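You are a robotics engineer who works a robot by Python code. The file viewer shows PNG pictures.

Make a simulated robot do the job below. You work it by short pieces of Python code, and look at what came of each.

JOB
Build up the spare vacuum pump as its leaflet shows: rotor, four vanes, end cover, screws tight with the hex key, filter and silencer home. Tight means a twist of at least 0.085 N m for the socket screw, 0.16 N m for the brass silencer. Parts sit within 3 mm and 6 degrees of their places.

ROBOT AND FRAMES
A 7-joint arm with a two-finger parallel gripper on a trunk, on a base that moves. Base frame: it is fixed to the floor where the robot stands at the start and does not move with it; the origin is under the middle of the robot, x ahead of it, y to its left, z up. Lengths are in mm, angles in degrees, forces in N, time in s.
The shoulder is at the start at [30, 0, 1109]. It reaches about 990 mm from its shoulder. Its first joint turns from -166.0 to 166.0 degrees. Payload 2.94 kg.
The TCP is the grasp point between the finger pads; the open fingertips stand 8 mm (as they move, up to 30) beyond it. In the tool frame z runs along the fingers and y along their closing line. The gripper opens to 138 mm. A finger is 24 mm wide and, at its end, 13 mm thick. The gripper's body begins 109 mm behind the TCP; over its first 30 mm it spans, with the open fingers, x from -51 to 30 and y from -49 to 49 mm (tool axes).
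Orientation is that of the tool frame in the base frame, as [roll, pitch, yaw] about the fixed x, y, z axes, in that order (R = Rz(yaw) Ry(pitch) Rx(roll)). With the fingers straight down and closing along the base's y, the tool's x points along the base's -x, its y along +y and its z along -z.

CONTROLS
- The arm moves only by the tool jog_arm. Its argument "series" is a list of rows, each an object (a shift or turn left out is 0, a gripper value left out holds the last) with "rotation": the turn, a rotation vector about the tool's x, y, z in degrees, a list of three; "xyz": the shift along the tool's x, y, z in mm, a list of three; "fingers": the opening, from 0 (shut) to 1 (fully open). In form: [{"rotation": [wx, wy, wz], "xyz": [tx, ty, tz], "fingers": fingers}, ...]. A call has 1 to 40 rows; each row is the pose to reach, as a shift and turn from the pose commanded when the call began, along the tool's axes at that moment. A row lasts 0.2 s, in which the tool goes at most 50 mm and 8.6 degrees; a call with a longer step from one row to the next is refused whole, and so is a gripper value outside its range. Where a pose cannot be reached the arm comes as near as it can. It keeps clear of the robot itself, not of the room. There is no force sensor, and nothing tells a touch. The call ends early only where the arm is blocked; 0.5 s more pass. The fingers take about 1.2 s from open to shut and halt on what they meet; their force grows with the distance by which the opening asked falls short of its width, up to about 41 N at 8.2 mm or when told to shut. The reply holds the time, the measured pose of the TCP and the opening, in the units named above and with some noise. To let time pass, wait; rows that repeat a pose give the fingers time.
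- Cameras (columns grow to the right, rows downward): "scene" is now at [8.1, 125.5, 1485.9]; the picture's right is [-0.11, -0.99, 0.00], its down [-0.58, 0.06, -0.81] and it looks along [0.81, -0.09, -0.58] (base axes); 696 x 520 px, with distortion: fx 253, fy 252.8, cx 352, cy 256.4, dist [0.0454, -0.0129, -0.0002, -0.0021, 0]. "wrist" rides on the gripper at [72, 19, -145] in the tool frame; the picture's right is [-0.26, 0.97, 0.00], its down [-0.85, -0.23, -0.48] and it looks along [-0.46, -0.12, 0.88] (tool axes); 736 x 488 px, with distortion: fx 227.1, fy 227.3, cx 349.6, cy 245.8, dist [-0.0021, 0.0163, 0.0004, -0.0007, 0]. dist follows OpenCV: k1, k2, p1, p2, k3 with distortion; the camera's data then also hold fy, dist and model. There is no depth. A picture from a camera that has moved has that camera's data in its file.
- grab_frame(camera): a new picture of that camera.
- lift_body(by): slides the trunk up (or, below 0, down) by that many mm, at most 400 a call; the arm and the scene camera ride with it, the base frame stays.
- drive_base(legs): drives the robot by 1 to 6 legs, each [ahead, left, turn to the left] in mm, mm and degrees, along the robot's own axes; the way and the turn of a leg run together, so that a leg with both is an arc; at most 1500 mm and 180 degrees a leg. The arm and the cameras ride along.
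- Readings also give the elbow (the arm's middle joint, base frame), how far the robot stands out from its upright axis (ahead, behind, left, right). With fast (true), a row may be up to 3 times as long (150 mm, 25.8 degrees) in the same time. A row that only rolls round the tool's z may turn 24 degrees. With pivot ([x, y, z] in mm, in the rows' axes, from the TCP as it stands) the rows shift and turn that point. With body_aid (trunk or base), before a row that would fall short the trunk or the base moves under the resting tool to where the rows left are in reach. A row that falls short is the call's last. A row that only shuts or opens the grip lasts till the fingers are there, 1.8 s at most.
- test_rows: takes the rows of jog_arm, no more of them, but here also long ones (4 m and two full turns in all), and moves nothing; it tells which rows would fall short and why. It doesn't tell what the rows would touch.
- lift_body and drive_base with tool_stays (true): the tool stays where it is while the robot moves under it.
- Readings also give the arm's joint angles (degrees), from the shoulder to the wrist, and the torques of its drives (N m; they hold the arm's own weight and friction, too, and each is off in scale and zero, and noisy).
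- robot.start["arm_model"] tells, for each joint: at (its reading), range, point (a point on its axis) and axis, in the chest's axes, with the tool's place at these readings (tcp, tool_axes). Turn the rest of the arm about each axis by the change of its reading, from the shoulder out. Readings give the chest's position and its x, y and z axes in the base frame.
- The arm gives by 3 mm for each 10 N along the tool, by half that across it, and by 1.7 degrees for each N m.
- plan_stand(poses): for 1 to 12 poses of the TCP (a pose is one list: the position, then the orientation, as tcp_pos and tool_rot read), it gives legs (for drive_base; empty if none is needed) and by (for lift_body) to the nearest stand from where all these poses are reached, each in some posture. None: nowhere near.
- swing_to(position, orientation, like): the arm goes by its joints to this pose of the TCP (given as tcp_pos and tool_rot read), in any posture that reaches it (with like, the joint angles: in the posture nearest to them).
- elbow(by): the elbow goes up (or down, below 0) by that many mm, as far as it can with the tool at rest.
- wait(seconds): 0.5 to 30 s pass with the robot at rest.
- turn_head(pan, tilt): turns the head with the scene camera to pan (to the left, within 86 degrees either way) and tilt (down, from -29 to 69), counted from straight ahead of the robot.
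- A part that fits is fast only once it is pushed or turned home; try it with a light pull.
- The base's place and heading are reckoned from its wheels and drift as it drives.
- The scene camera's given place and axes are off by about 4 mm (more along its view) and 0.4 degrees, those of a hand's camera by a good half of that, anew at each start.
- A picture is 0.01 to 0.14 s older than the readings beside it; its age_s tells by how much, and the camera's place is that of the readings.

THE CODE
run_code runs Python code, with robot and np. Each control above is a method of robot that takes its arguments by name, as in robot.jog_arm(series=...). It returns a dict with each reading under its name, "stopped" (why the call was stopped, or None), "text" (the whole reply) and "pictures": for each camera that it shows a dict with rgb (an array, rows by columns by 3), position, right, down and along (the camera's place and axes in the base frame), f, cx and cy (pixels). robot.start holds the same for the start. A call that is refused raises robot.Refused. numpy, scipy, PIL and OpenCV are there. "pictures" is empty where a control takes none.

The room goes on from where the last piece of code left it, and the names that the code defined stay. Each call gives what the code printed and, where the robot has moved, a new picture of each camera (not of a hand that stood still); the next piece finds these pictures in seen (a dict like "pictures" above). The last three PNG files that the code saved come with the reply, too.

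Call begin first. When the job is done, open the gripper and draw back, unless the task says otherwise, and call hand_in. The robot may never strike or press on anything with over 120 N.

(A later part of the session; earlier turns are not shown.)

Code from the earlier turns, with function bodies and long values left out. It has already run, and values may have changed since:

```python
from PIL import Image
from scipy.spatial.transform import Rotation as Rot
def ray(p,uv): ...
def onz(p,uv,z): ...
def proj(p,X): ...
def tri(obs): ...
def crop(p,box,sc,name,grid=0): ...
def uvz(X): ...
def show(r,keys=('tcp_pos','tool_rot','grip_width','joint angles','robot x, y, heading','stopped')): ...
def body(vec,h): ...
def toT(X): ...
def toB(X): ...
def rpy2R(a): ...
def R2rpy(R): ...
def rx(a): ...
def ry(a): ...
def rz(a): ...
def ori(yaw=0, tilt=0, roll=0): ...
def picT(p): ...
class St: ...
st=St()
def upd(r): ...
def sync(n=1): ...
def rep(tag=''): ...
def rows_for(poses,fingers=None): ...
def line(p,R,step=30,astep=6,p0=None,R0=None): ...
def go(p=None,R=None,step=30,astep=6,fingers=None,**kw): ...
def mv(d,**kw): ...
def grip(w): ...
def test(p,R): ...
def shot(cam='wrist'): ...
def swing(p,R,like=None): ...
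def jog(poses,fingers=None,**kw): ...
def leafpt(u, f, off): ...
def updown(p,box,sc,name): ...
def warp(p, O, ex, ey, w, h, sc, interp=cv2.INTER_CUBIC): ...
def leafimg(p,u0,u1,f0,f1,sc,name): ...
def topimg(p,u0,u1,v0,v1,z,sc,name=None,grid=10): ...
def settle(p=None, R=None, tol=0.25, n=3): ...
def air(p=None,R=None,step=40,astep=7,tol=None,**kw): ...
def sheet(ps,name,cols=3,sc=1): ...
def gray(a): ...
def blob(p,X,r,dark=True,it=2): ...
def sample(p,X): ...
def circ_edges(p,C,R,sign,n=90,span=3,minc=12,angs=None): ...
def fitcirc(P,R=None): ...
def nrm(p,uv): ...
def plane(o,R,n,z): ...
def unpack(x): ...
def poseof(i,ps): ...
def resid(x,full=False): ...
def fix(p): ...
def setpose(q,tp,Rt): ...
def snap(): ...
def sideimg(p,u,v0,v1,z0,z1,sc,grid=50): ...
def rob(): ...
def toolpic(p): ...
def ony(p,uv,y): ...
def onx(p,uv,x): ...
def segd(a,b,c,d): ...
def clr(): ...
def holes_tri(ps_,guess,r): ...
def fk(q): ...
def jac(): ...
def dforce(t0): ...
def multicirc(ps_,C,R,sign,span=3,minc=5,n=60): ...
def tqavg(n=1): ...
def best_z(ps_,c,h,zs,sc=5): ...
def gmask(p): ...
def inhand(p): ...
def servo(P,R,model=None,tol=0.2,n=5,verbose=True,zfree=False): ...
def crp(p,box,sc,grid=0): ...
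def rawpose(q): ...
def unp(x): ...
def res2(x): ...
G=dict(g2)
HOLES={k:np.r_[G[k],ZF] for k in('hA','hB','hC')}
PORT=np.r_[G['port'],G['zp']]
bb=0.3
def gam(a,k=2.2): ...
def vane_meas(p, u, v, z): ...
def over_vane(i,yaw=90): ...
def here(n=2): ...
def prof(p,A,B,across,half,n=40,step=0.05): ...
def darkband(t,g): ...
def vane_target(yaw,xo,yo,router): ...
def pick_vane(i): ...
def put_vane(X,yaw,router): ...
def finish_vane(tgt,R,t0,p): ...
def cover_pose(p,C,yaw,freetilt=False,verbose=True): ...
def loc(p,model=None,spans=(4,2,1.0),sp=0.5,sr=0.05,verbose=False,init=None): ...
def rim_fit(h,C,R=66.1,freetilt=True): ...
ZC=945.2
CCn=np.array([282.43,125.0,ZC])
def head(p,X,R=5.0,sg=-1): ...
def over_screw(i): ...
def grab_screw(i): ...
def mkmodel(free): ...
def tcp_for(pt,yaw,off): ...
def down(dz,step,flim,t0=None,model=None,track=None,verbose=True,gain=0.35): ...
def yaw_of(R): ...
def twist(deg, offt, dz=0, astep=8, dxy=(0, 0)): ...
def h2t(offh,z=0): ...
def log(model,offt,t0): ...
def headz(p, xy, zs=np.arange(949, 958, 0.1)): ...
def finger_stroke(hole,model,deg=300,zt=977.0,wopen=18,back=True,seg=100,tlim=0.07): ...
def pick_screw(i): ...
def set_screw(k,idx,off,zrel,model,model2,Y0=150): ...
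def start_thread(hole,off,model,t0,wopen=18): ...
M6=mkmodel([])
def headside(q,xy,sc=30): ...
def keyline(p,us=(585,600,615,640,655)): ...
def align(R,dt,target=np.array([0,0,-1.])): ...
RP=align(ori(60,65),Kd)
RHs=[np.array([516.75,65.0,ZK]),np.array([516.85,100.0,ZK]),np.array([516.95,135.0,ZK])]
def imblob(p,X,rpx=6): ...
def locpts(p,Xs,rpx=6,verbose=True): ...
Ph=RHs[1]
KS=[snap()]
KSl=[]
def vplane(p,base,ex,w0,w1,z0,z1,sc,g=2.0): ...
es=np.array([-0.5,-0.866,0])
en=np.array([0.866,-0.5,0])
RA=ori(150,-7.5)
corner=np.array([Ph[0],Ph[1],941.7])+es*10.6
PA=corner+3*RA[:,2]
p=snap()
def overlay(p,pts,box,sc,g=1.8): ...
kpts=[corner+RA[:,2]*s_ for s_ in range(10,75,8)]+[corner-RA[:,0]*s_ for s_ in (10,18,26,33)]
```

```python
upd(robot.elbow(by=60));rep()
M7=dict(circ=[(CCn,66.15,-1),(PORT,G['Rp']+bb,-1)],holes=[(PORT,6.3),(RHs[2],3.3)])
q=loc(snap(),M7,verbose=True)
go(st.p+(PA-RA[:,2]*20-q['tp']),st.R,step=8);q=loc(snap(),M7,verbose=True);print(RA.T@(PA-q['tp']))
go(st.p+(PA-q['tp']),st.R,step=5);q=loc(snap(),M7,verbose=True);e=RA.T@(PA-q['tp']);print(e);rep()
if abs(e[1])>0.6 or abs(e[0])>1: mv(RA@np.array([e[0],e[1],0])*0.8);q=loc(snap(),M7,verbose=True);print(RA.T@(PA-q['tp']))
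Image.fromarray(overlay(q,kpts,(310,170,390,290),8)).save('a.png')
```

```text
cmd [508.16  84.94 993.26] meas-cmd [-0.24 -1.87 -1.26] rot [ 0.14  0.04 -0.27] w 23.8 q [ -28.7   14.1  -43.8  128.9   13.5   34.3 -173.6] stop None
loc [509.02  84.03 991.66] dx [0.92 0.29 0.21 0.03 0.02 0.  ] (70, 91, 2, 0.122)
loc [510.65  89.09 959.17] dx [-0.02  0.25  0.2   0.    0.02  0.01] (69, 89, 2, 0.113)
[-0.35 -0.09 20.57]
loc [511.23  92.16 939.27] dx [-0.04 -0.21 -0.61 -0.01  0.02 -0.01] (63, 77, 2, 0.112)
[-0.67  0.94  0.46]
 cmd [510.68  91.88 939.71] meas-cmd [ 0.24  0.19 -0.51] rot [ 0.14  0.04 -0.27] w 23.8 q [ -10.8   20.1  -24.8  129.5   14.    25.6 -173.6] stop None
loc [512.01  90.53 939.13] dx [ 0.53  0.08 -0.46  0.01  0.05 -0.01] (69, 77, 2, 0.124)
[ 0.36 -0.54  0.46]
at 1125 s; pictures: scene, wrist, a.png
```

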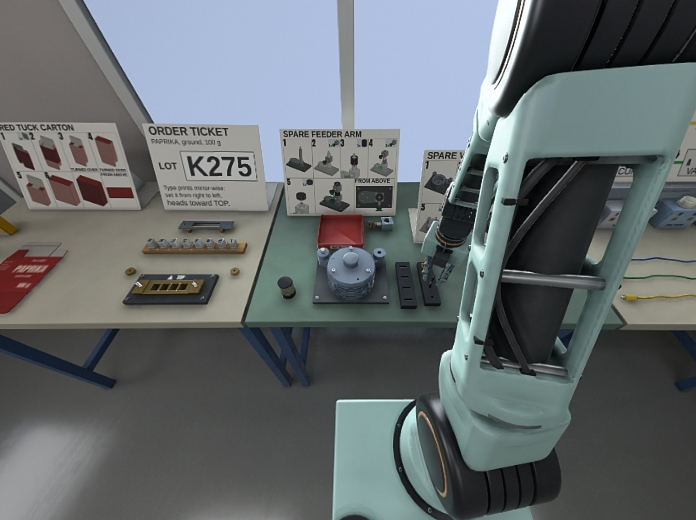

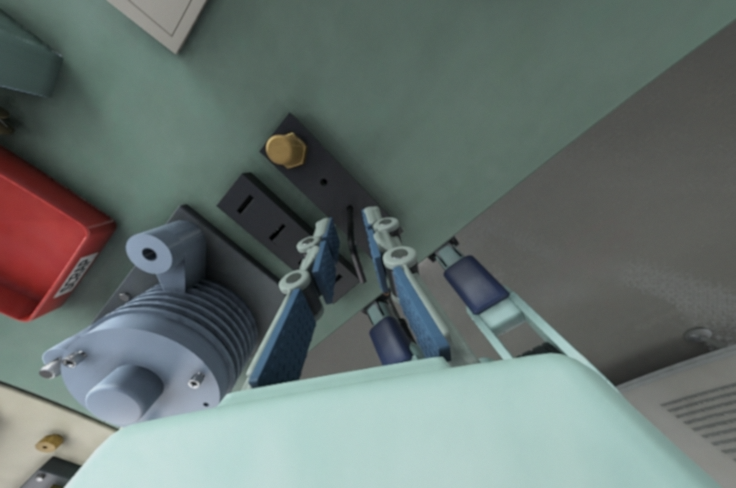

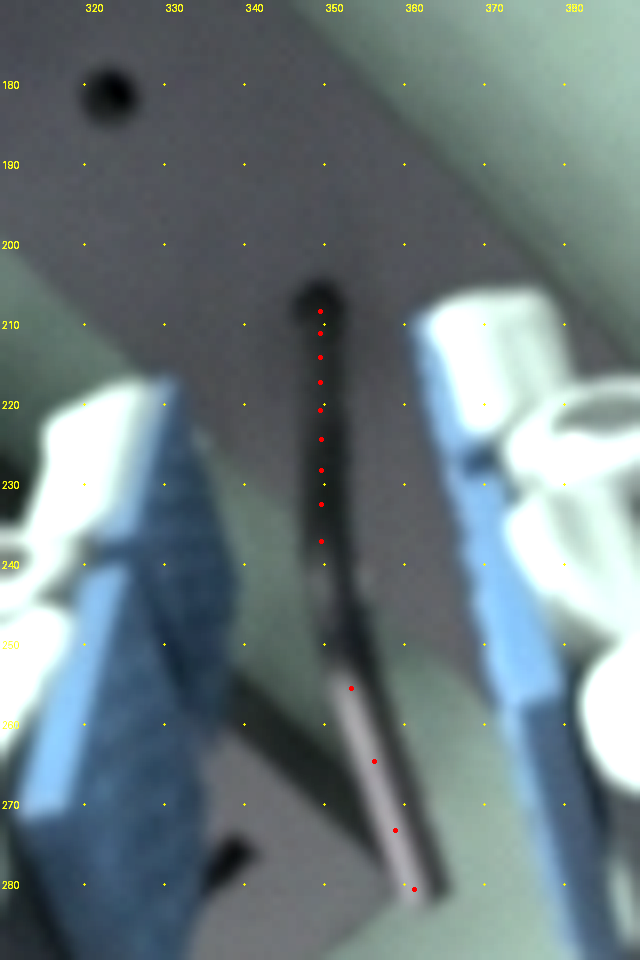

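```python
QA=q;t0=tqavg(2);grip(0);q=loc(snap(),M7,verbose=True);print(st.w,dforce(t0));QA2=q
tipA=QA['tR'].T@(corner+92.5*RA[:,2]-QA['tp']);print('tip in tool',tipA,QA['tR'].T@RA[:,2])
piv=np.array([Ph[0],Ph[1],859.])+(st.p-q['tp']);Rv=ori(148,0);Rd=Rv@st.R.T
go(piv+Rd@(st.p-piv)+[0,0,2],Rv,step=3,astep=2);print(dforce(t0),st.w)
mv([0,0,22],step=4);print(dforce(t0),st.w);mv([0,0,115],step=20)
air([400,100,1085],ori(75,0));air([305,88,1065],ori(0,0));p=loc(snap(),M6,verbose=True)
Image.fromarray(overlay(p,[p['tp']+p['tR']@(tipA-[0,0,s_]) for s_ in (0,20,40,60)],(325,185,375,245),16,1.3)).save('a.png')
```

```text
loc [511.99  90.52 939.1 ] dx [ 0.59  0.11 -0.41  0.02  0.06 -0.01] (62, 71, 2, 0.106)
5.3 [-0.44  0.2   0.01]
tip in tool [ 0.32 -0.4  89.96] [-0.  0.  1.]
[ 0.54  1.12 -3.68] 5.3
[ 0.61 -0.44 -2.77] 5.3
loc [ 303.53   86.6  1064.79] dx [ 0.47  0.42 -0.78 -0.    0.01  0.03] (76, 104, 2, 0.122)
at 1139 s; pictures: scene, wrist, a.png
```

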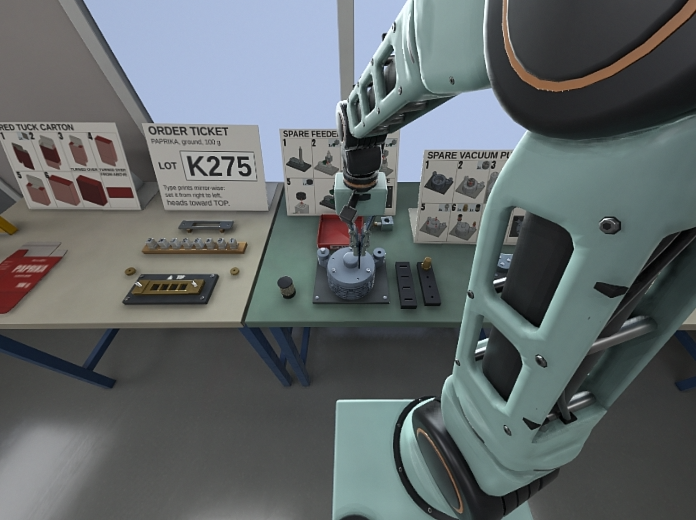

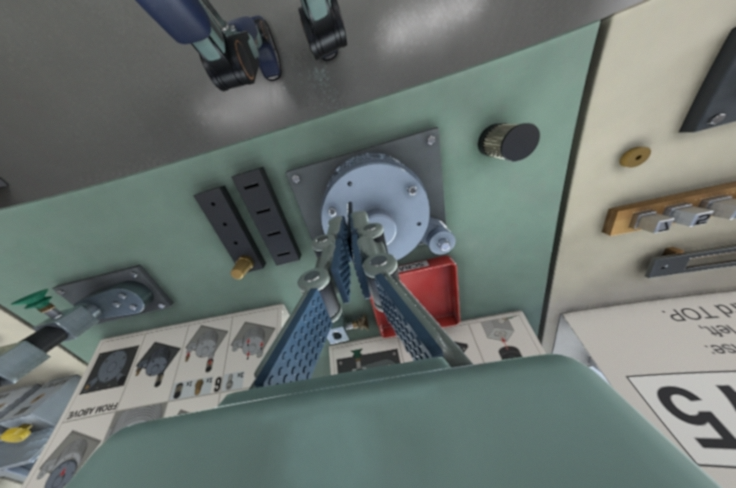

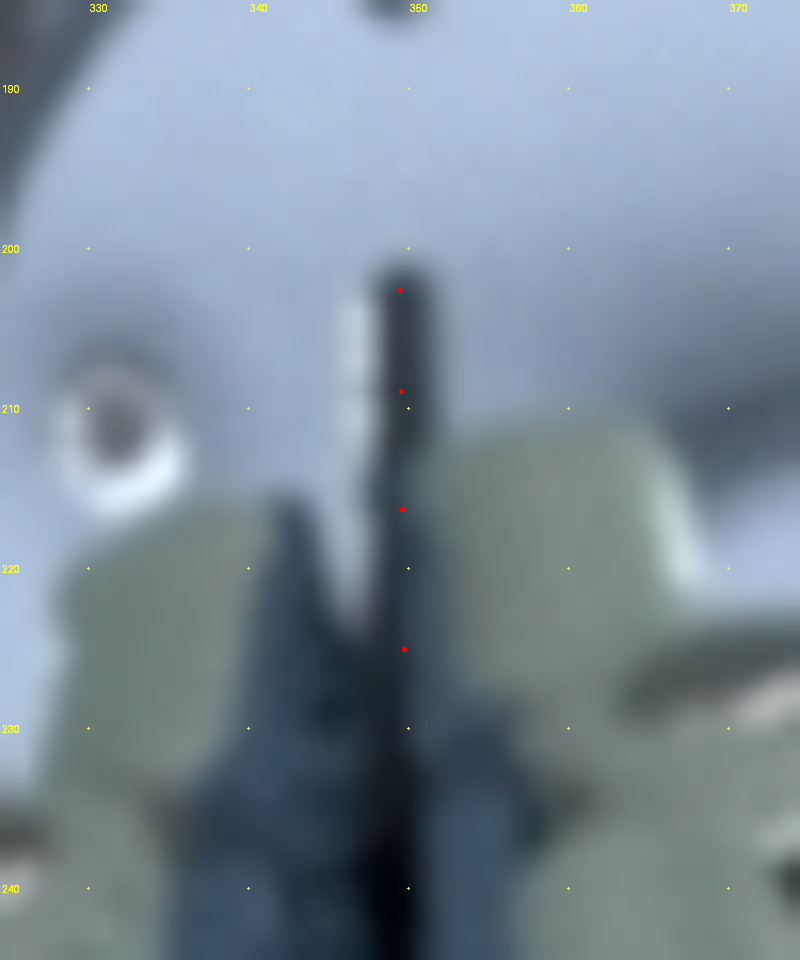

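```python
air([275,85,1044],ori(0,0),step=10);q=loc(snap(),M6);mv([0,0,1038.5-q['tp'][2]]);t0=tqavg(3)
p,hit=down(8,1,2.5,t0,M6)
LK=p['tp'][2]-ZC;print('tip z',LK)
mv([0,0,10]);KT=[snap()]
for y in (-80,80,150):
    twist(y-yaw_of(st.R),[0,0,0]);KT.append(snap())
sheet([gam(topimg(inhand(x),-8,8,-8,8,-LK,28,grid=2),1.3) for x in KT],'a.png',4)
```

```text
cmd z 1038.7 tp [ 274.3    84.14 1037.51] F [-0.33  0.1   0.06] (80, 111, 2, 0.18) w 4.7
  cmd z 1037.7 tp [ 274.32   84.13 1036.34] F [-0.21 -0.2   0.44] (89, 113, 2, 0.169) w 4.7
  cmd z 1036.7 tp [ 274.29   84.13 1036.31] F [-0.2  -0.12  0.91] (87, 114, 2, 0.184) w 4.7
  cmd z 1035.7 tp [ 274.26   83.13 1035.04] F [-0.07 -0.98  1.67] (88, 110, 2, 0.12) w 4.7
  cmd z 1034.7 tp [ 274.29   83.14 1034.2 ] F [-0.54  0.05  1.16] (83, 112, 2, 0.112) w 4.7
  cmd z 1033.7 tp [ 274.31   83.02 1034.18] F [-0.57  0.14  2.73] (85, 113, 2, 0.112) w 4.7
tip z 88.97653959809145
at 1159 s; pictures: scene, wrist, a.png
```

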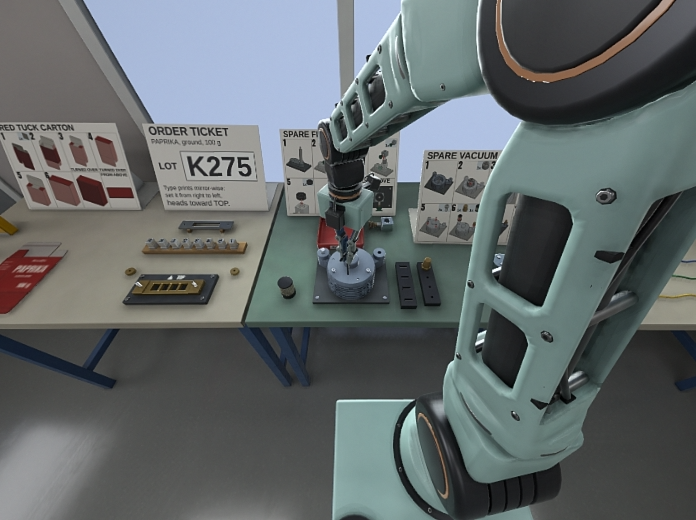

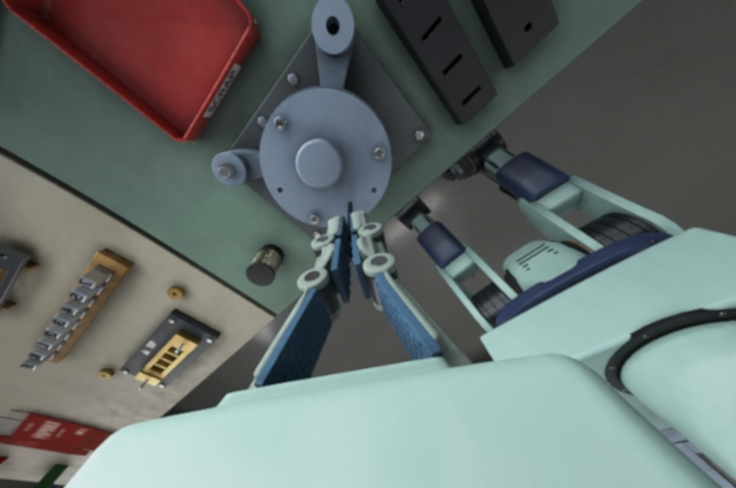

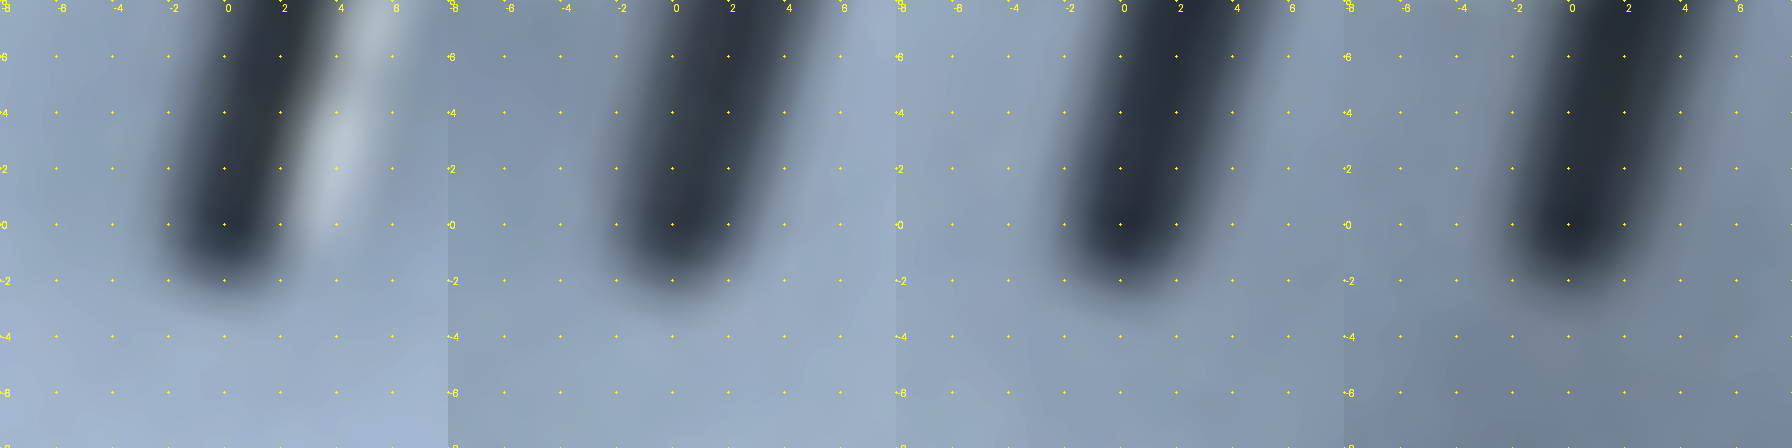

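```python
offK=np.array([0.35,0.2]);offKt=h2t(offK,-LK)
def klog(model,t0,tag=''):
    p=loc(snap(),model,spans=(2,1.2,1));a=p['tp']+p['tR']@offKt;p['tip']=a;p['F']=dforce(t0)
    print(tag,'yaw %.1f (cmd %.1f)'%(yaw_of(p['tR']),yaw_of(st.R)),'tip',a,'cmdz %.1f'%(st.p[2]-LK),'t7 %.2f'%st.tq[6],'F',p['F'],'w',st.w,'q7',st.q[6]);return p
def key_to(hole,yaw,zhead,model,zpress=3.0):
    R=ori(yaw,0);P=np.r_[hole,zhead]-R@offKt
    air(P+[0,0,25],R,step=20);q=loc(snap(),model)
    er=Rot.from_matrix(R@q['tR'].T).as_rotvec();go(st.p+(P+[0,0,7]-q['tp']),Rot.from_rotvec(er*0.6).as_matrix()@st.R,step=6)
    t0=tqavg(3);p=klog(model,t0)
    for i in range(12):
        e=np.r_[hole,0]-p['tip'];h_=p['tip'][2]-zhead
        mv([e[0]*(0.8 if i==0 else 0.4),e[1]*(0.8 if i==0 else 0.4),-(min(3,h_-2) if h_>3.2 else 1.1)]);p=klog(model,t0)
        if p['F'][2]>zpress: break
    return p,t0
air([300,90,1068],ori(150,0),step=15)
hole=HOLES['hC'][:2]
p,t0=key_to(hole,150,953.2,M6)
Image.fromarray(gam(crp(p,(330,185,370,225),20,10),1.3)).save('a.png')
```

```text
yaw 150.1 (cmd 149.9) tip [329.67  98.58 960.67] cmdz 961.0 t7 0.11 F [ 0.33 -0.24  0.66] w 4.7 q7 -133.8
 yaw 150.1 (cmd 149.9) tip [329.72  97.99 956.19] cmdz 958.0 t7 0.08 F [ 0.12  0.44 -0.9 ] w 4.7 q7 -133.7
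 yaw 150.1 (cmd 149.9) tip [329.73  97.98 956.29] cmdz 956.9 t7 0.16 F [ 0.2  -0.5   0.83] w 4.7 q7 -133.7
 yaw 150.1 (cmd 149.9) tip [329.73  97.96 956.42] cmdz 955.8 t7 0.09 F [ 0.28  0.5  -0.  ] w 4.7 q7 -133.7
 yaw 150.1 (cmd 149.9) tip [329.73  97.98 955.24] cmdz 954.6 t7 0.08 F [ 0.15  0.14 -0.18] w 4.7 q7 -133.7
 yaw 150.1 (cmd 149.9) tip [328.53  99.04 953.93] cmdz 953.5 t7 0.11 F [-0.14  0.3  -0.13] w 4.7 q7 -133.5
 yaw 150.1 (cmd 149.9) tip [329.79  97.21 953.26] cmdz 952.4 t7 0.16 F [0.12 0.78 0.21] w 4.7 q7 -133.6
 yaw 150.1 (cmd 149.9) tip [329.43  97.81 951.99] cmdz 951.3 t7 0.15 F [ 0.36  0.36 -0.22] w 4.7 q7 -133.6
 yaw 150.1 (cmd 149.9) tip [329.43  97.82 951.01] cmdz 950.2 t7 0.10 F [ 0.03  0.39 -0.15] w 4.7 q7 -133.5
 yaw 150.1 (cmd 149.9) tip [329.43  97.79 950.19] cmdz 949.1 t7 0.10 F [0.13 1.   0.28] w 4.7 q7 -133.5
 yaw 150.1 (cmd 149.9) tip [329.45  97.79 950.17] cmdz 948.0 t7 0.11 F [ 0.31 -0.82  4.34] w 4.7 q7 -133.5
at 1174 s; pictures: scene, wrist, a.png
```

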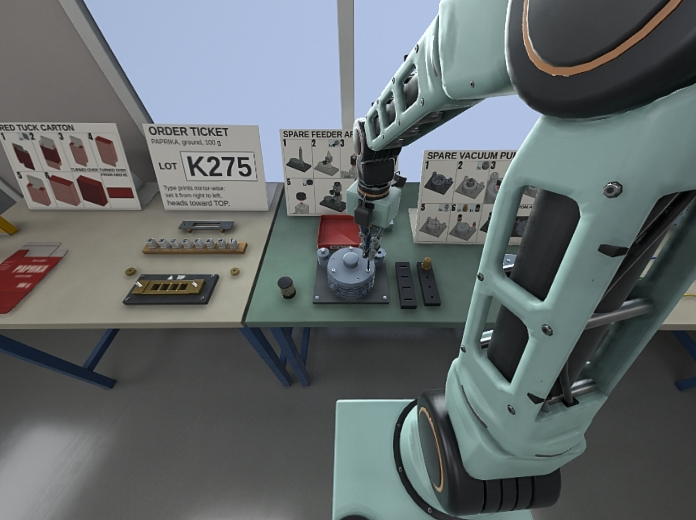

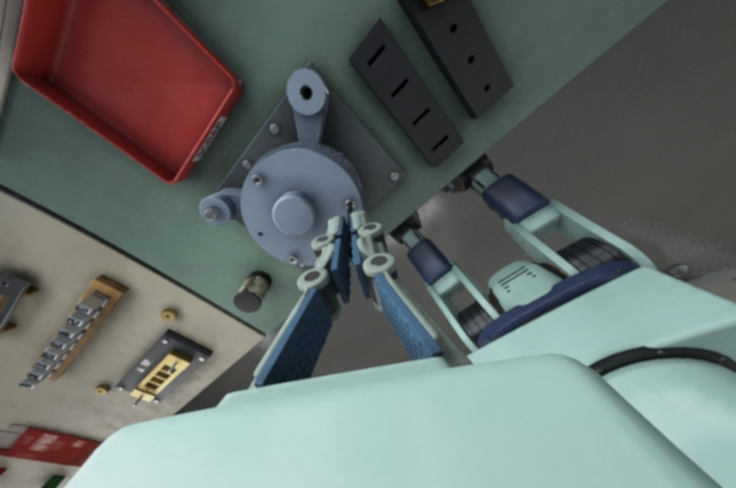

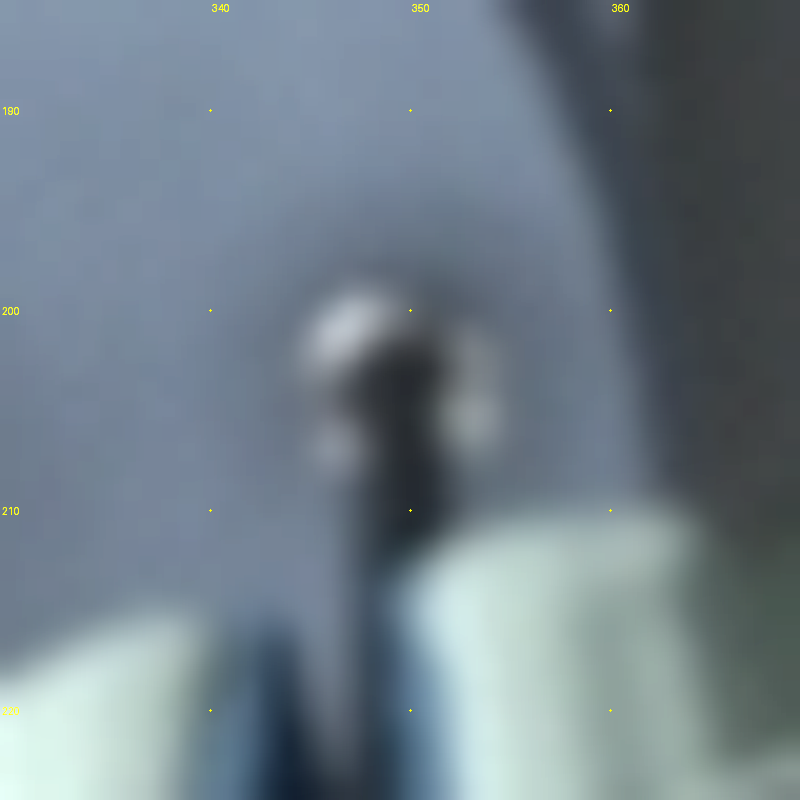

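```python
def t7(n=4): return tqavg(n)[6]
b7=t7(8);print('base',b7)
for i in range(5):
    twist(-60,offKt,dz=-0.17);p=klog(M6,t0);d=t7(4)-b7;print('     dT %.3f'%d)
    if abs(d)>0.08: break
```

```text
base 0.11
 yaw 90.1 (cmd 89.9) tip [329.45  97.72 949.8 ] cmdz 947.8 t7 0.10 F [-0.34  1.63  2.67] w 4.7 q7 -75.5
     dT 0.015
 yaw 29.8 (cmd 29.9) tip [329.37  97.83 949.6 ] cmdz 947.7 t7 0.12 F [0.1  2.41 4.68] w 4.7 q7 -16.5
     dT 0.002
 yaw -29.9 (cmd -30.1) tip [329.73  97.72 949.6 ] cmdz 947.5 t7 0.12 F [-1.45  0.35  5.83] w 4.7 q7 41.1
     dT -0.010
 yaw -90.3 (cmd -90.1) tip [329.6   97.58 949.49] cmdz 947.3 t7 0.12 F [-0.5   1.14  5.2 ] w 4.7 q7 99.8
     dT 0.003
 yaw -150.0 (cmd -150.1) tip [329.48  97.8  949.6 ] cmdz 947.2 t7 0.17 F [-0.85 -1.16  8.98] w 4.7 q7 155.9
     dT 0.018
at 1198 s; pictures: scene, wrist
```

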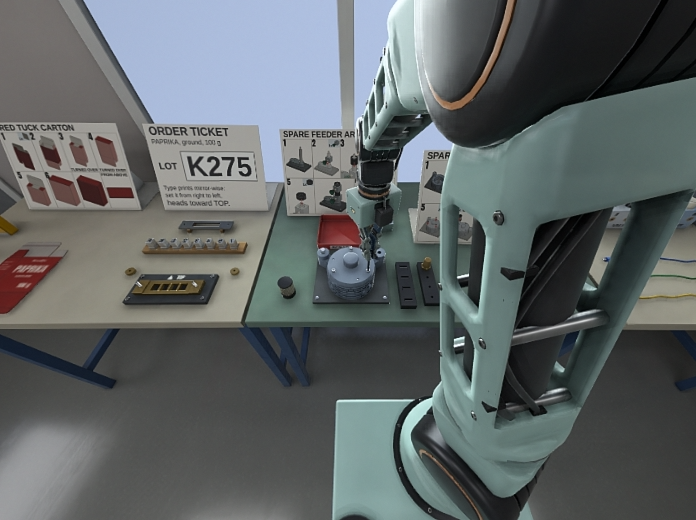

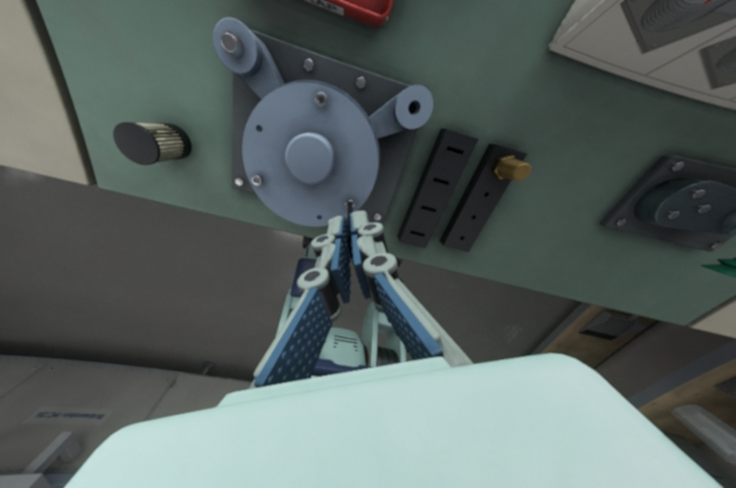

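```python
def klog(model,t0,tag='',quiet=False):
    p=loc(snap(),model,spans=(2,1.2,1));a=p['tp']+p['tR']@offKt;p['tip']=a;p['F']=dforce(t0)
    if not quiet: print(tag,'yaw %.1f (cmd %.1f)'%(yaw_of(p['tR']),yaw_of(st.R)),'tip',a,'cmdz %.1f'%(st.p[2]-LK),'t7 %.2f'%st.tq[6],'F',p['F'],'w',st.w,'q7',st.q[6])
    return p
def seat_key(hole,zhead,model,zpress=2.5):
    t0=tqavg(3);p=klog(model,t0,quiet=True)
    for i in range(14):
        e=np.r_[hole,0]-p['tip'];h_=p['tip'][2]-zhead;gn=0.8 if i==0 else (0.4 if h_>-1 else 0.2)
        mv([e[0]*gn,e[1]*gn,-(min(3,h_-2) if h_>3.2 else 1.1)]);p=klog(model,t0,quiet=True)
        if p['F'][2]>zpress and p['tip'][2]<zhead+1.2: break
    p=klog(model,t0,'seated?');return p,t0
def rewind(deg,hole,zhead,model):
    mv([0,0,11],step=3);twist(deg,offKt);return seat_key(hole,zhead,model)
p,t0=rewind(300,hole,952.4,M6)
```

```text
seated? yaw 150.1 (cmd 149.9) tip [329.6   97.76 949.36] cmdz 948.6 t7 0.10 F [-1.69  0.3   2.39] w 4.7 q7 -134.1
at 1216 s; pictures: scene, wrist
```

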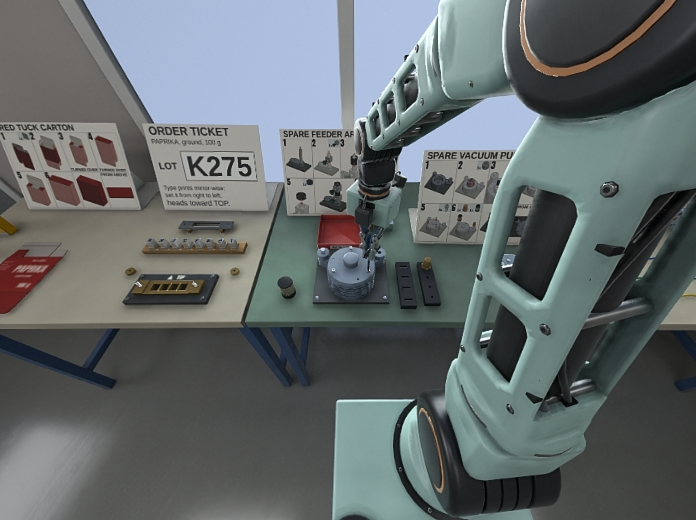

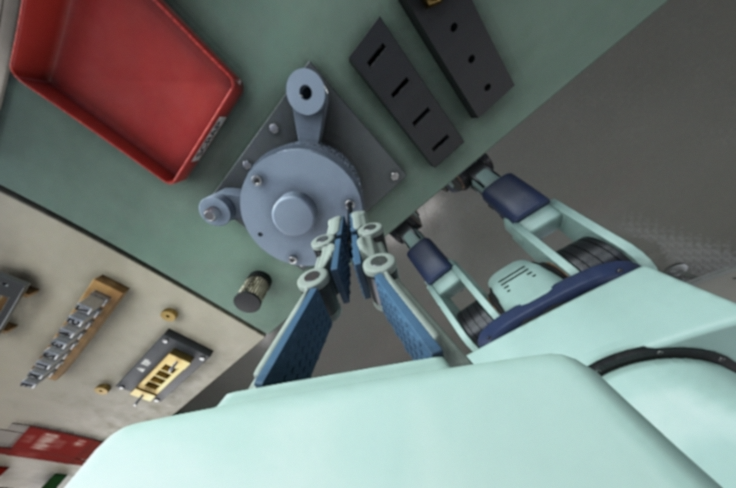

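```python
B7=0.112
def key_stroke(model,t0,seg=15,lim=0.05,yend=-150):
    out=[];hit=False
    while yaw_of(st.R)-seg>=yend-0.5:
        twist(-seg,offKt,dz=-seg/360);d=t7(2)-B7
        if abs(d)>lim*0.8: d=t7(8)-B7
        out.append(round(d,2))
        if abs(d)>lim: hit=True;break
    print(np.array(out));p=klog(model,t0,'end');return hit,p
hit,p=key_stroke(M6,t0)
if not hit:
    p,t0=rewind(300,hole,951.6,M6)
    if p['tip'][2]<949.2: hit,p=key_stroke(M6,t0,seg=10)
print(hit)
```

```text
[ 0.02  0.02 -0.02 -0.01  0.01  0.02  0.02 -0.03 -0.   -0.03  0.01  0.01
  0.   -0.02  0.01 -0.01 -0.    0.   -0.02  0.03]
end yaw -149.9 (cmd -150.1) tip [329.27  98.11 949.15] cmdz 947.7 t7 0.13 F [-0.87 -0.53  1.32] w 4.7 q7 155.4
seated? yaw 149.9 (cmd 149.9) tip [329.58  98.07 948.22] cmdz 947.2 t7 0.15 F [0.45 1.44 3.39] w 4.7 q7 -134.8
[-0.01 -0.01 -0.03  0.03  0.    0.01 -0.01 -0.02 -0.   -0.03  0.02 -0.03
 -0.01  0.    0.    0.03 -0.02  0.02  0.    0.   -0.02  0.   -0.04  0.01
  0.    0.02  0.01  0.01  0.03  0.05]
end yaw -150.0 (cmd -150.1) tip [329.4   97.8  948.51] cmdz 946.4 t7 0.10 F [-1.21 -1.34  2.93] w 4.7 q7 154.1
False
at 1330 s; pictures: scene, wrist
```

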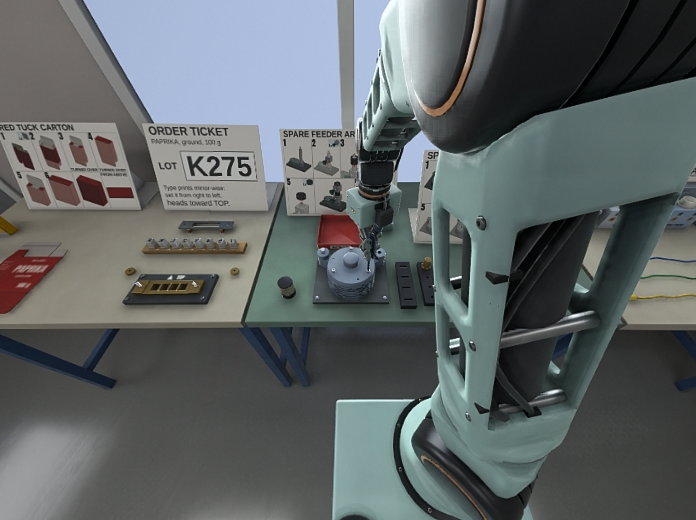

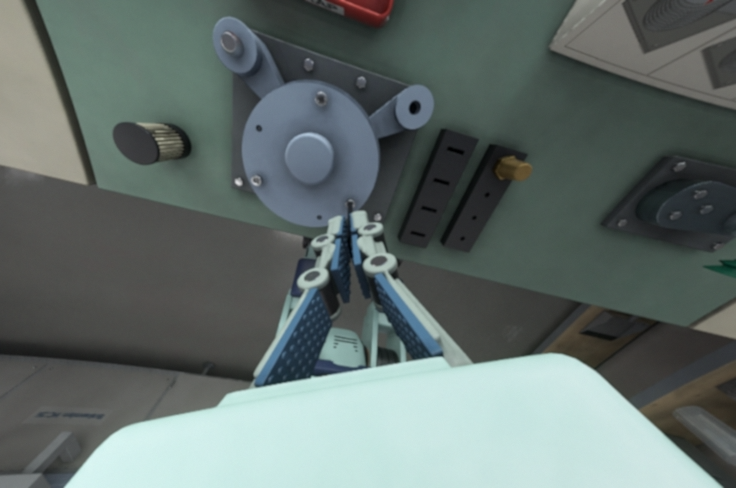

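```python
print('held',t7(12)-B7)
p,t0=rewind(300,hole,951.0,M6)
b=t7(16);print('base',b)
def tighten(model,t0,goal,seg=5,nmax=30,n=8):
    out=[]
    for i in range(nmax):
        twist(-seg,offKt);d=t7(n)-B7
        if d>goal*0.85: d=t7(20)-B7
        out.append(d);print('  yaw %.1f cmd %.1f dT %.3f w %.1f'%(yaw_of(st.mR),yaw_of(st.R),d,st.w))
        if d>goal: break
    return out
if p['tip'][2]<948.8: o=tighten(M6,t0,0.13,nmax=14);p=klog(M6,t0)
```

```text
held 0.02133333333333333
seated? yaw 150.1 (cmd 149.9) tip [329.47  97.9  948.53] cmdz 946.4 t7 0.13 F [-0.25  0.47  3.39] w 4.7 q7 -136.0
base 0.12375000000000003
  yaw 145.1 cmd 144.9 dT 0.039 w 4.7
  yaw 140.2 cmd 139.9 dT 0.052 w 5.2
  yaw 135.1 cmd 134.9 dT 0.067 w 5.2
  yaw 130.2 cmd 129.9 dT 0.039 w 5.2
  yaw 125.0 cmd 124.9 dT 0.076 w 5.2
  yaw 120.1 cmd 119.9 dT 0.097 w 5.2
  yaw 115.0 cmd 114.9 dT 0.072 w 5.2
  yaw 110.1 cmd 109.9 dT 0.079 w 5.2
  yaw 105.3 cmd 104.9 dT 0.107 w 5.2
  yaw 100.1 cmd 99.9 dT 0.088 w 5.2
  yaw 95.1 cmd 94.9 dT 0.079 w 5.2
  yaw 90.1 cmd 89.9 dT 0.117 w 5.2
  yaw 85.1 cmd 84.9 dT 0.134 w 5.2
 yaw 85.1 (cmd 84.9) tip [329.58  97.86 947.64] cmdz 946.4 t7 0.22 F [ 1.19  2.86 -0.28] w 5.2 q7 -71.8
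at 1477 s; pictures: scene, wrist
```

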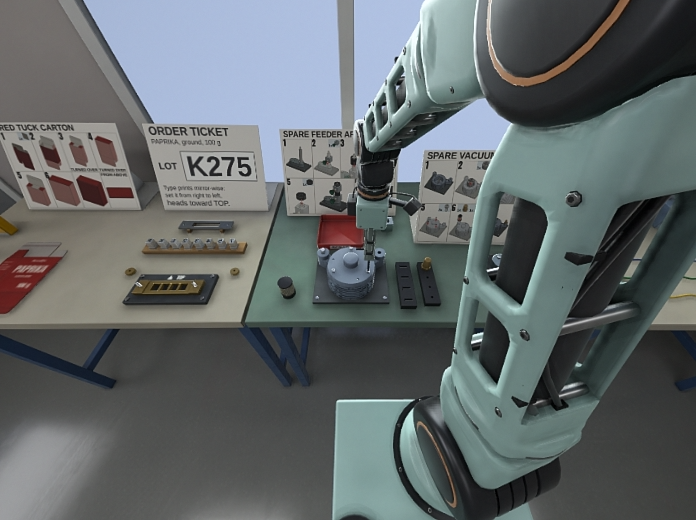

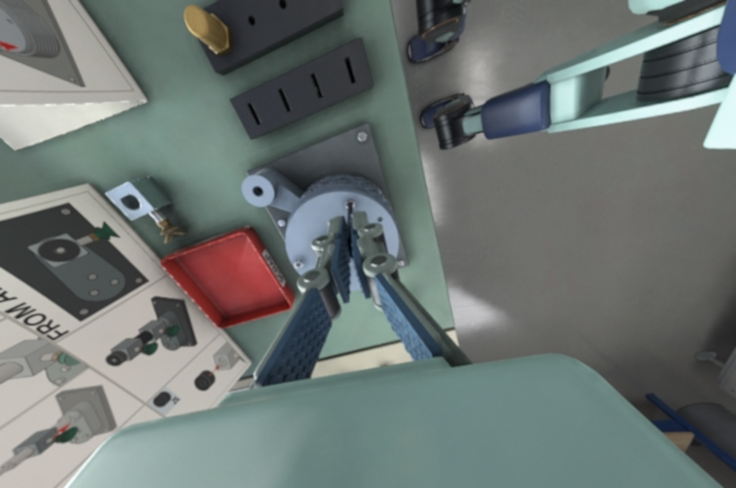

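```python
o=tighten(M6,t0,0.15,seg=6,nmax=5,n=12)
p=klog(M6,t0)
def unkey():
    twist(3,offKt);print('relaxed',t7(8)-B7);mv([0,0,12],step=3);mv([0,0,25],step=10)
unkey()
twist(150-yaw_of(st.R),offKt)
hole=HOLES['hB'][:2]
def key_to(hole,yaw,zhead,model):
    R=ori(yaw,0);P=np.r_[hole,zhead]-R@offKt
    air(P+[0,0,32],R,step=20);q=loc(snap(),model)
    er=Rot.from_matrix(R@q['tR'].T).as_rotvec();go(st.p+(P+[0,0,7]-q['tp']),Rot.from_rotvec(er*0.6).as_matrix()@st.R,step=6)
    return seat_key(hole,zhead,model)
p,t0=key_to(hole,150,953.5,M6)
```

```text
yaw 79.1 cmd 78.9 dT 0.130 w 5.2
  yaw 73.0 cmd 72.9 dT 0.104 w 5.2
  yaw 66.8 cmd 66.9 dT 0.136 w 5.2
  yaw 61.5 cmd 60.9 dT 0.172 w 5.2
 yaw 61.5 (cmd 60.9) tip [329.91  97.97 948.12] cmdz 946.4 t7 0.24 F [ 2.03  0.89 -0.26] w 5.2 q7 -49.6
relaxed 0.03674999999999999
seated? yaw 149.8 (cmd 150.1) tip [234.68  97.82 950.43] cmdz 948.7 t7 0.12 F [-1.28  1.62  4.55] w 4.9 q7 -122.4
at 1566 s; pictures: scene, wrist
```

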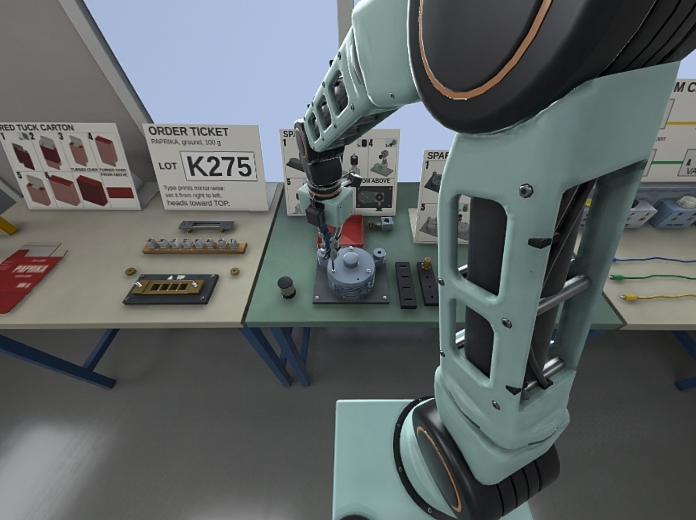

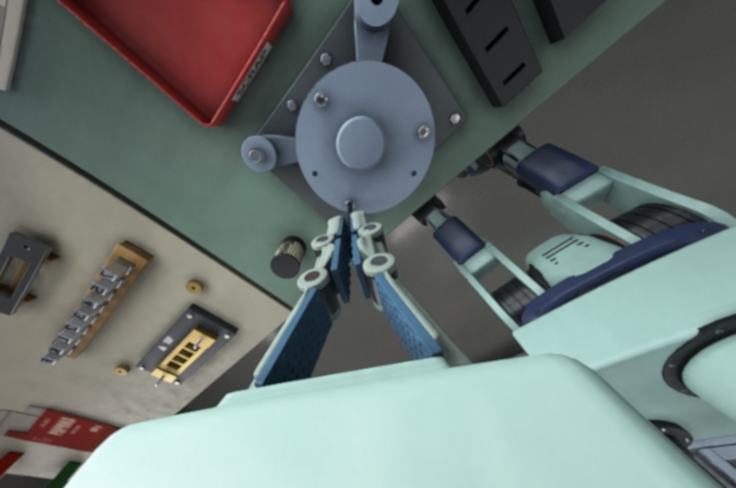

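```python
import inspect
print(st.p, yaw_of(st.R), st.w, st.q, hole, offKt)
```

```text
[ 235.4    97.75 1037.72] 150.12738862037276 4.9 [ -22.    16.2    4.1  110.6   -1.6   53.  -122.4] [234.39  98.03] [-0.2  -0.35 88.98]
at 1566 s; pictures: none, as the robot has not moved
```

```python
hit,p=key_stroke(M6,t0,seg=30)
print(hit)
```

```text
[-0.    0.01  0.02  0.   -0.01  0.01  0.02  0.01  0.01  0.  ]
end yaw -150.3 (cmd -149.9) tip [234.12  98.1  949.58] cmdz 947.9 t7 0.12 F [-2.72 -2.02  7.53] w 4.9 q7 156.3
False
at 1583 s; pictures: scene, wrist
```

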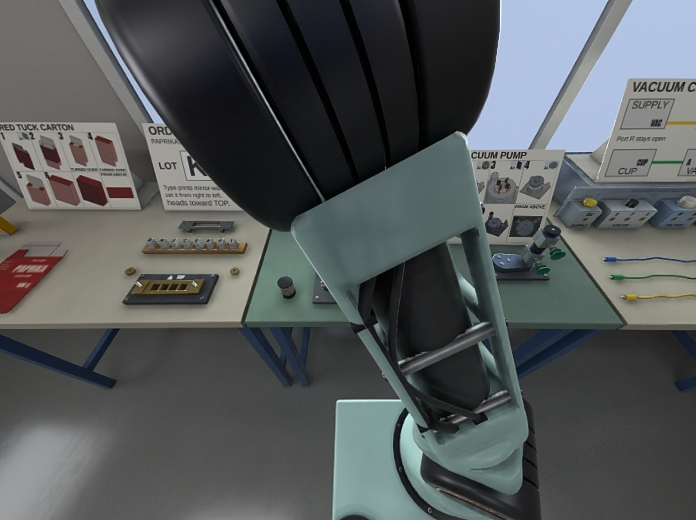

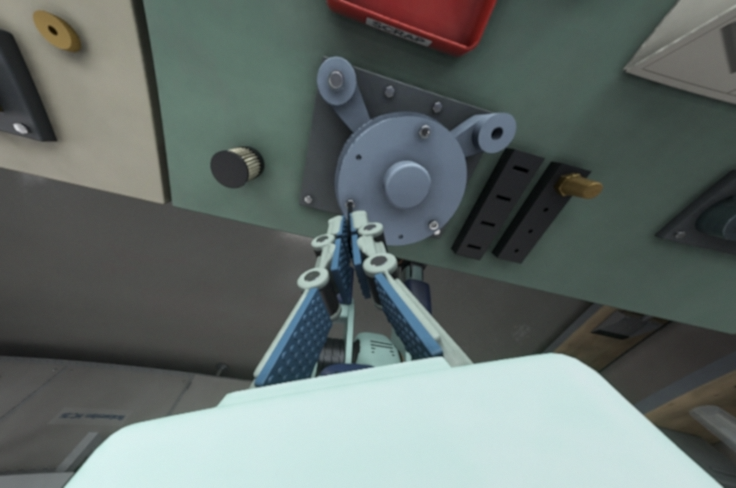

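```python
p,t0=rewind(300,hole,952.6,M6)
```

```text
seated? yaw 149.7 (cmd 150.1) tip [234.48  97.99 949.41] cmdz 948.0 t7 0.11 F [-0.61 -0.32  4.62] w 4.9 q7 -124.0
at 1602 s; pictures: scene, wrist
```

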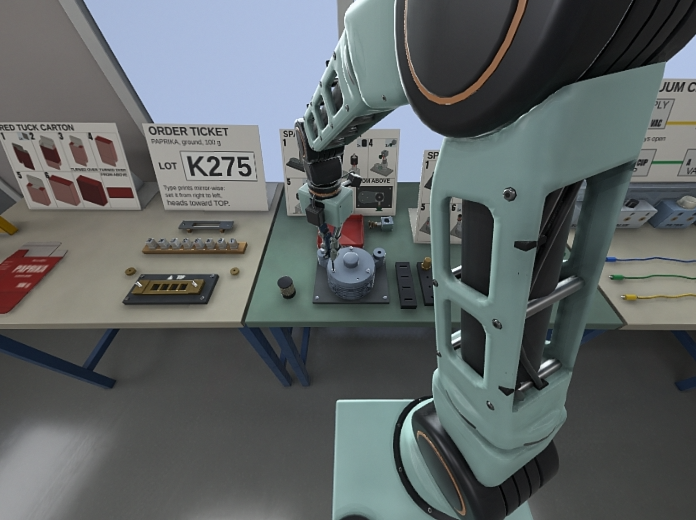

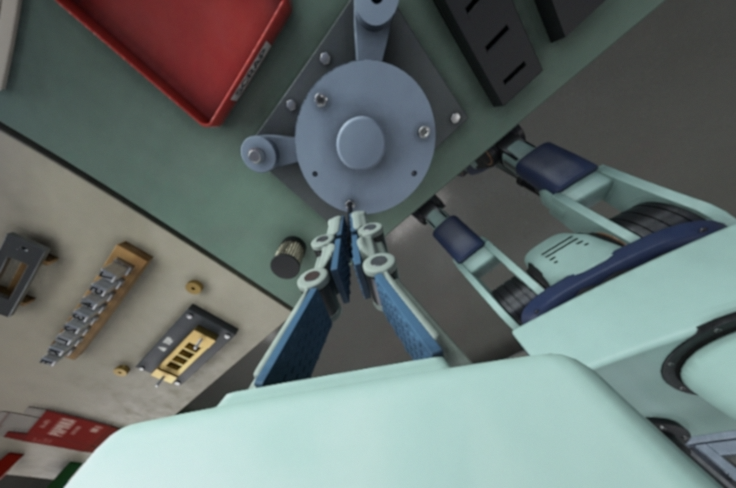

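```python
hit,p=key_stroke(M6,t0,seg=20)
print(hit)
if not hit:
    p,t0=rewind(300,hole,p['tip'][2]+3,M6)
```

```text
[-0.01 -0.    0.03  0.03  0.03  0.03  0.01  0.02  0.04 -0.03  0.    0.01
  0.    0.03 -0.02]
end yaw -150.1 (cmd -149.9) tip [234.13  98.19 948.68] cmdz 947.1 t7 0.12 F [-2.81 -1.94  6.53] w 4.9 q7 153.6
False
seated? yaw 149.8 (cmd 150.1) tip [234.44  98.03 948.75] cmdz 948.5 t7 0.04 F [-0.28 -2.03  1.15] w 4.9 q7 -124.5
at 1642 s; pictures: scene, wrist
```

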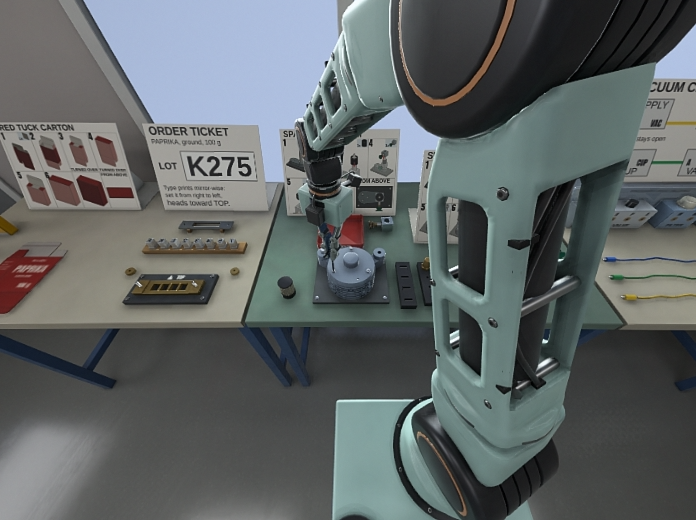

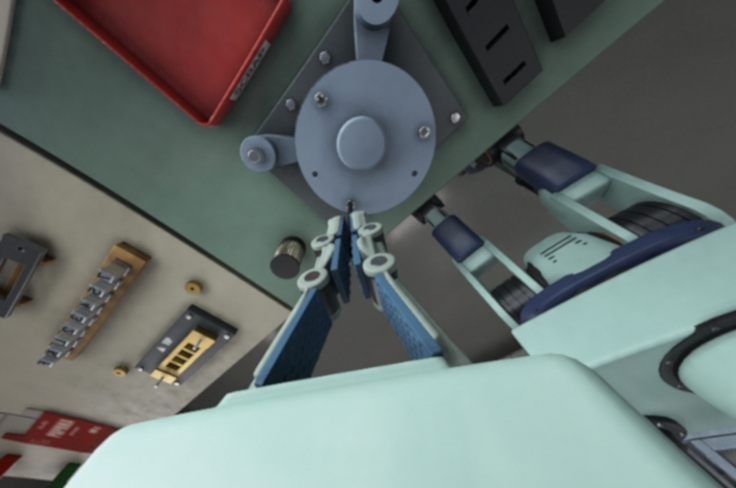

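```python
mv([0,0,-0.8]);p=klog(M6,t0)
hit,p=key_stroke(M6,t0,seg=12,lim=0.06)
print(hit)
```

```text
yaw 149.8 (cmd 150.1) tip [234.4   98.1  948.79] cmdz 947.7 t7 0.13 F [-0.32 -2.84  4.45] w 4.9 q7 -124.6
[-0.04  0.02 -0.    0.01  0.01  0.01  0.01  0.01 -0.01  0.01  0.03  0.02
  0.01  0.02  0.03  0.03  0.03 -0.    0.05  0.01  0.01  0.03  0.01  0.05
  0.02]
end yaw -149.9 (cmd -149.9) tip [234.36  98.06 947.93] cmdz 946.9 t7 0.15 F [-4.48 -4.69  5.75] w 4.9 q7 151.2
False
at 1682 s; pictures: scene, wrist
```

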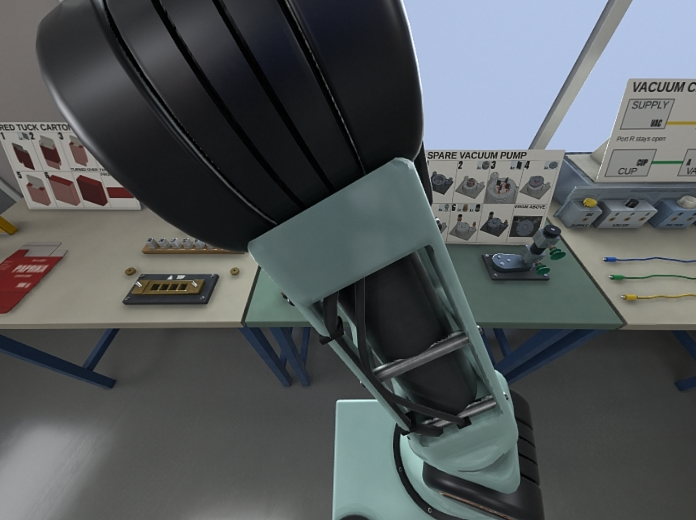

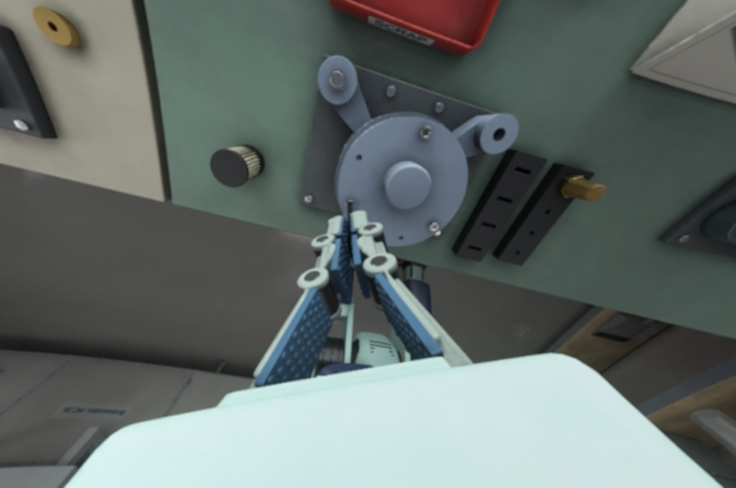

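```python
print(t7(16)-B7)
p,t0=rewind(300,hole,950.9,M6)
if p['F'][2]<2.5: mv([0,0,-0.7]);p=klog(M6,t0)
print('base',t7(16))
hit,p=key_stroke(M6,t0,seg=10,lim=0.06)
print(hit)
```

```text
0.02550000000000001
seated? yaw 150.0 (cmd 150.1) tip [234.4   97.86 950.34] cmdz 948.3 t7 0.11 F [-0.93  0.08  3.56] w 4.9 q7 -125.1
base 0.121875
[ 0.04  0.01 -0.01  0.02  0.03  0.03  0.04  0.06]
end yaw 70.0 (cmd 70.1) tip [234.27  97.89 947.76] cmdz 948.1 t7 0.20 F [2.47 1.16 1.83] w 5.4 q7 -49.1
True
at 1732 s; pictures: scene, wrist
```

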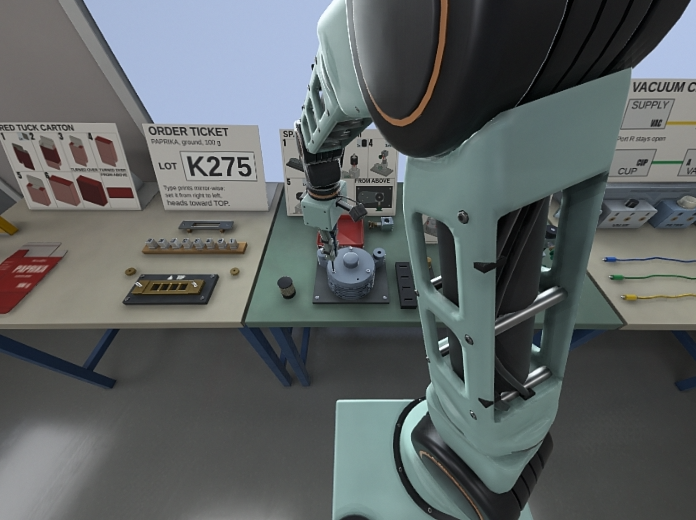

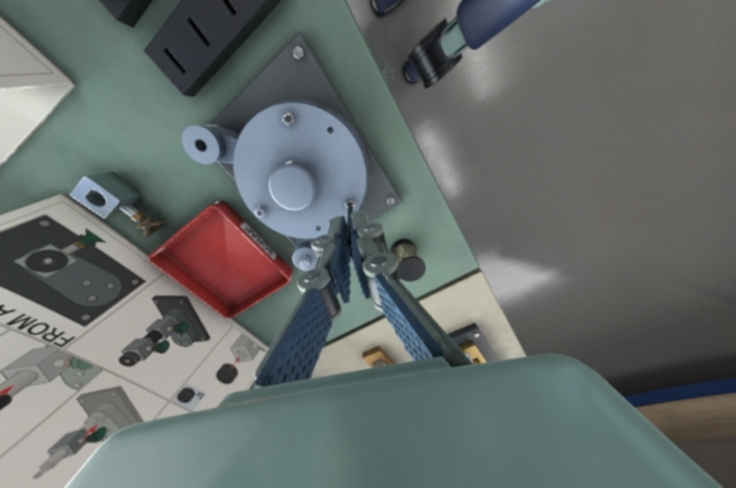

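```python
mv([0,0,-0.8]);p=klog(M6,t0)
o=tighten(M6,t0,0.15,seg=6,nmax=16,n=12)
p=klog(M6,t0)
```

```text
yaw 70.1 (cmd 70.1) tip [234.27  97.85 947.84] cmdz 947.3 t7 0.15 F [2.23 1.54 1.63] w 5.4 q7 -49.1
  yaw 64.1 cmd 64.1 dT 0.061 w 5.4
  yaw 58.1 cmd 58.1 dT 0.104 w 5.4
  yaw 52.2 cmd 52.1 dT 0.109 w 5.4
  yaw 46.1 cmd 46.1 dT 0.127 w 5.4
  yaw 40.3 cmd 40.1 dT 0.078 w 5.4
  yaw 34.1 cmd 34.1 dT 0.124 w 5.4
  yaw 28.4 cmd 28.1 dT 0.116 w 5.4
  yaw 22.2 cmd 22.1 dT 0.119 w 5.4
  yaw 15.9 cmd 16.1 dT 0.101 w 5.4
  yaw 10.2 cmd 10.1 dT 0.129 w 5.4
  yaw 4.1 cmd 4.1 dT 0.119 w 5.4
  yaw -1.9 cmd -1.9 dT 0.165 w 5.3
 yaw -1.8 (cmd -1.9) tip [234.61  97.07 947.92] cmdz 947.3 t7 0.24 F [ 1.86 -0.26  1.17] w 5.3 q7 18.1
at 1877 s; pictures: scene, wrist
```

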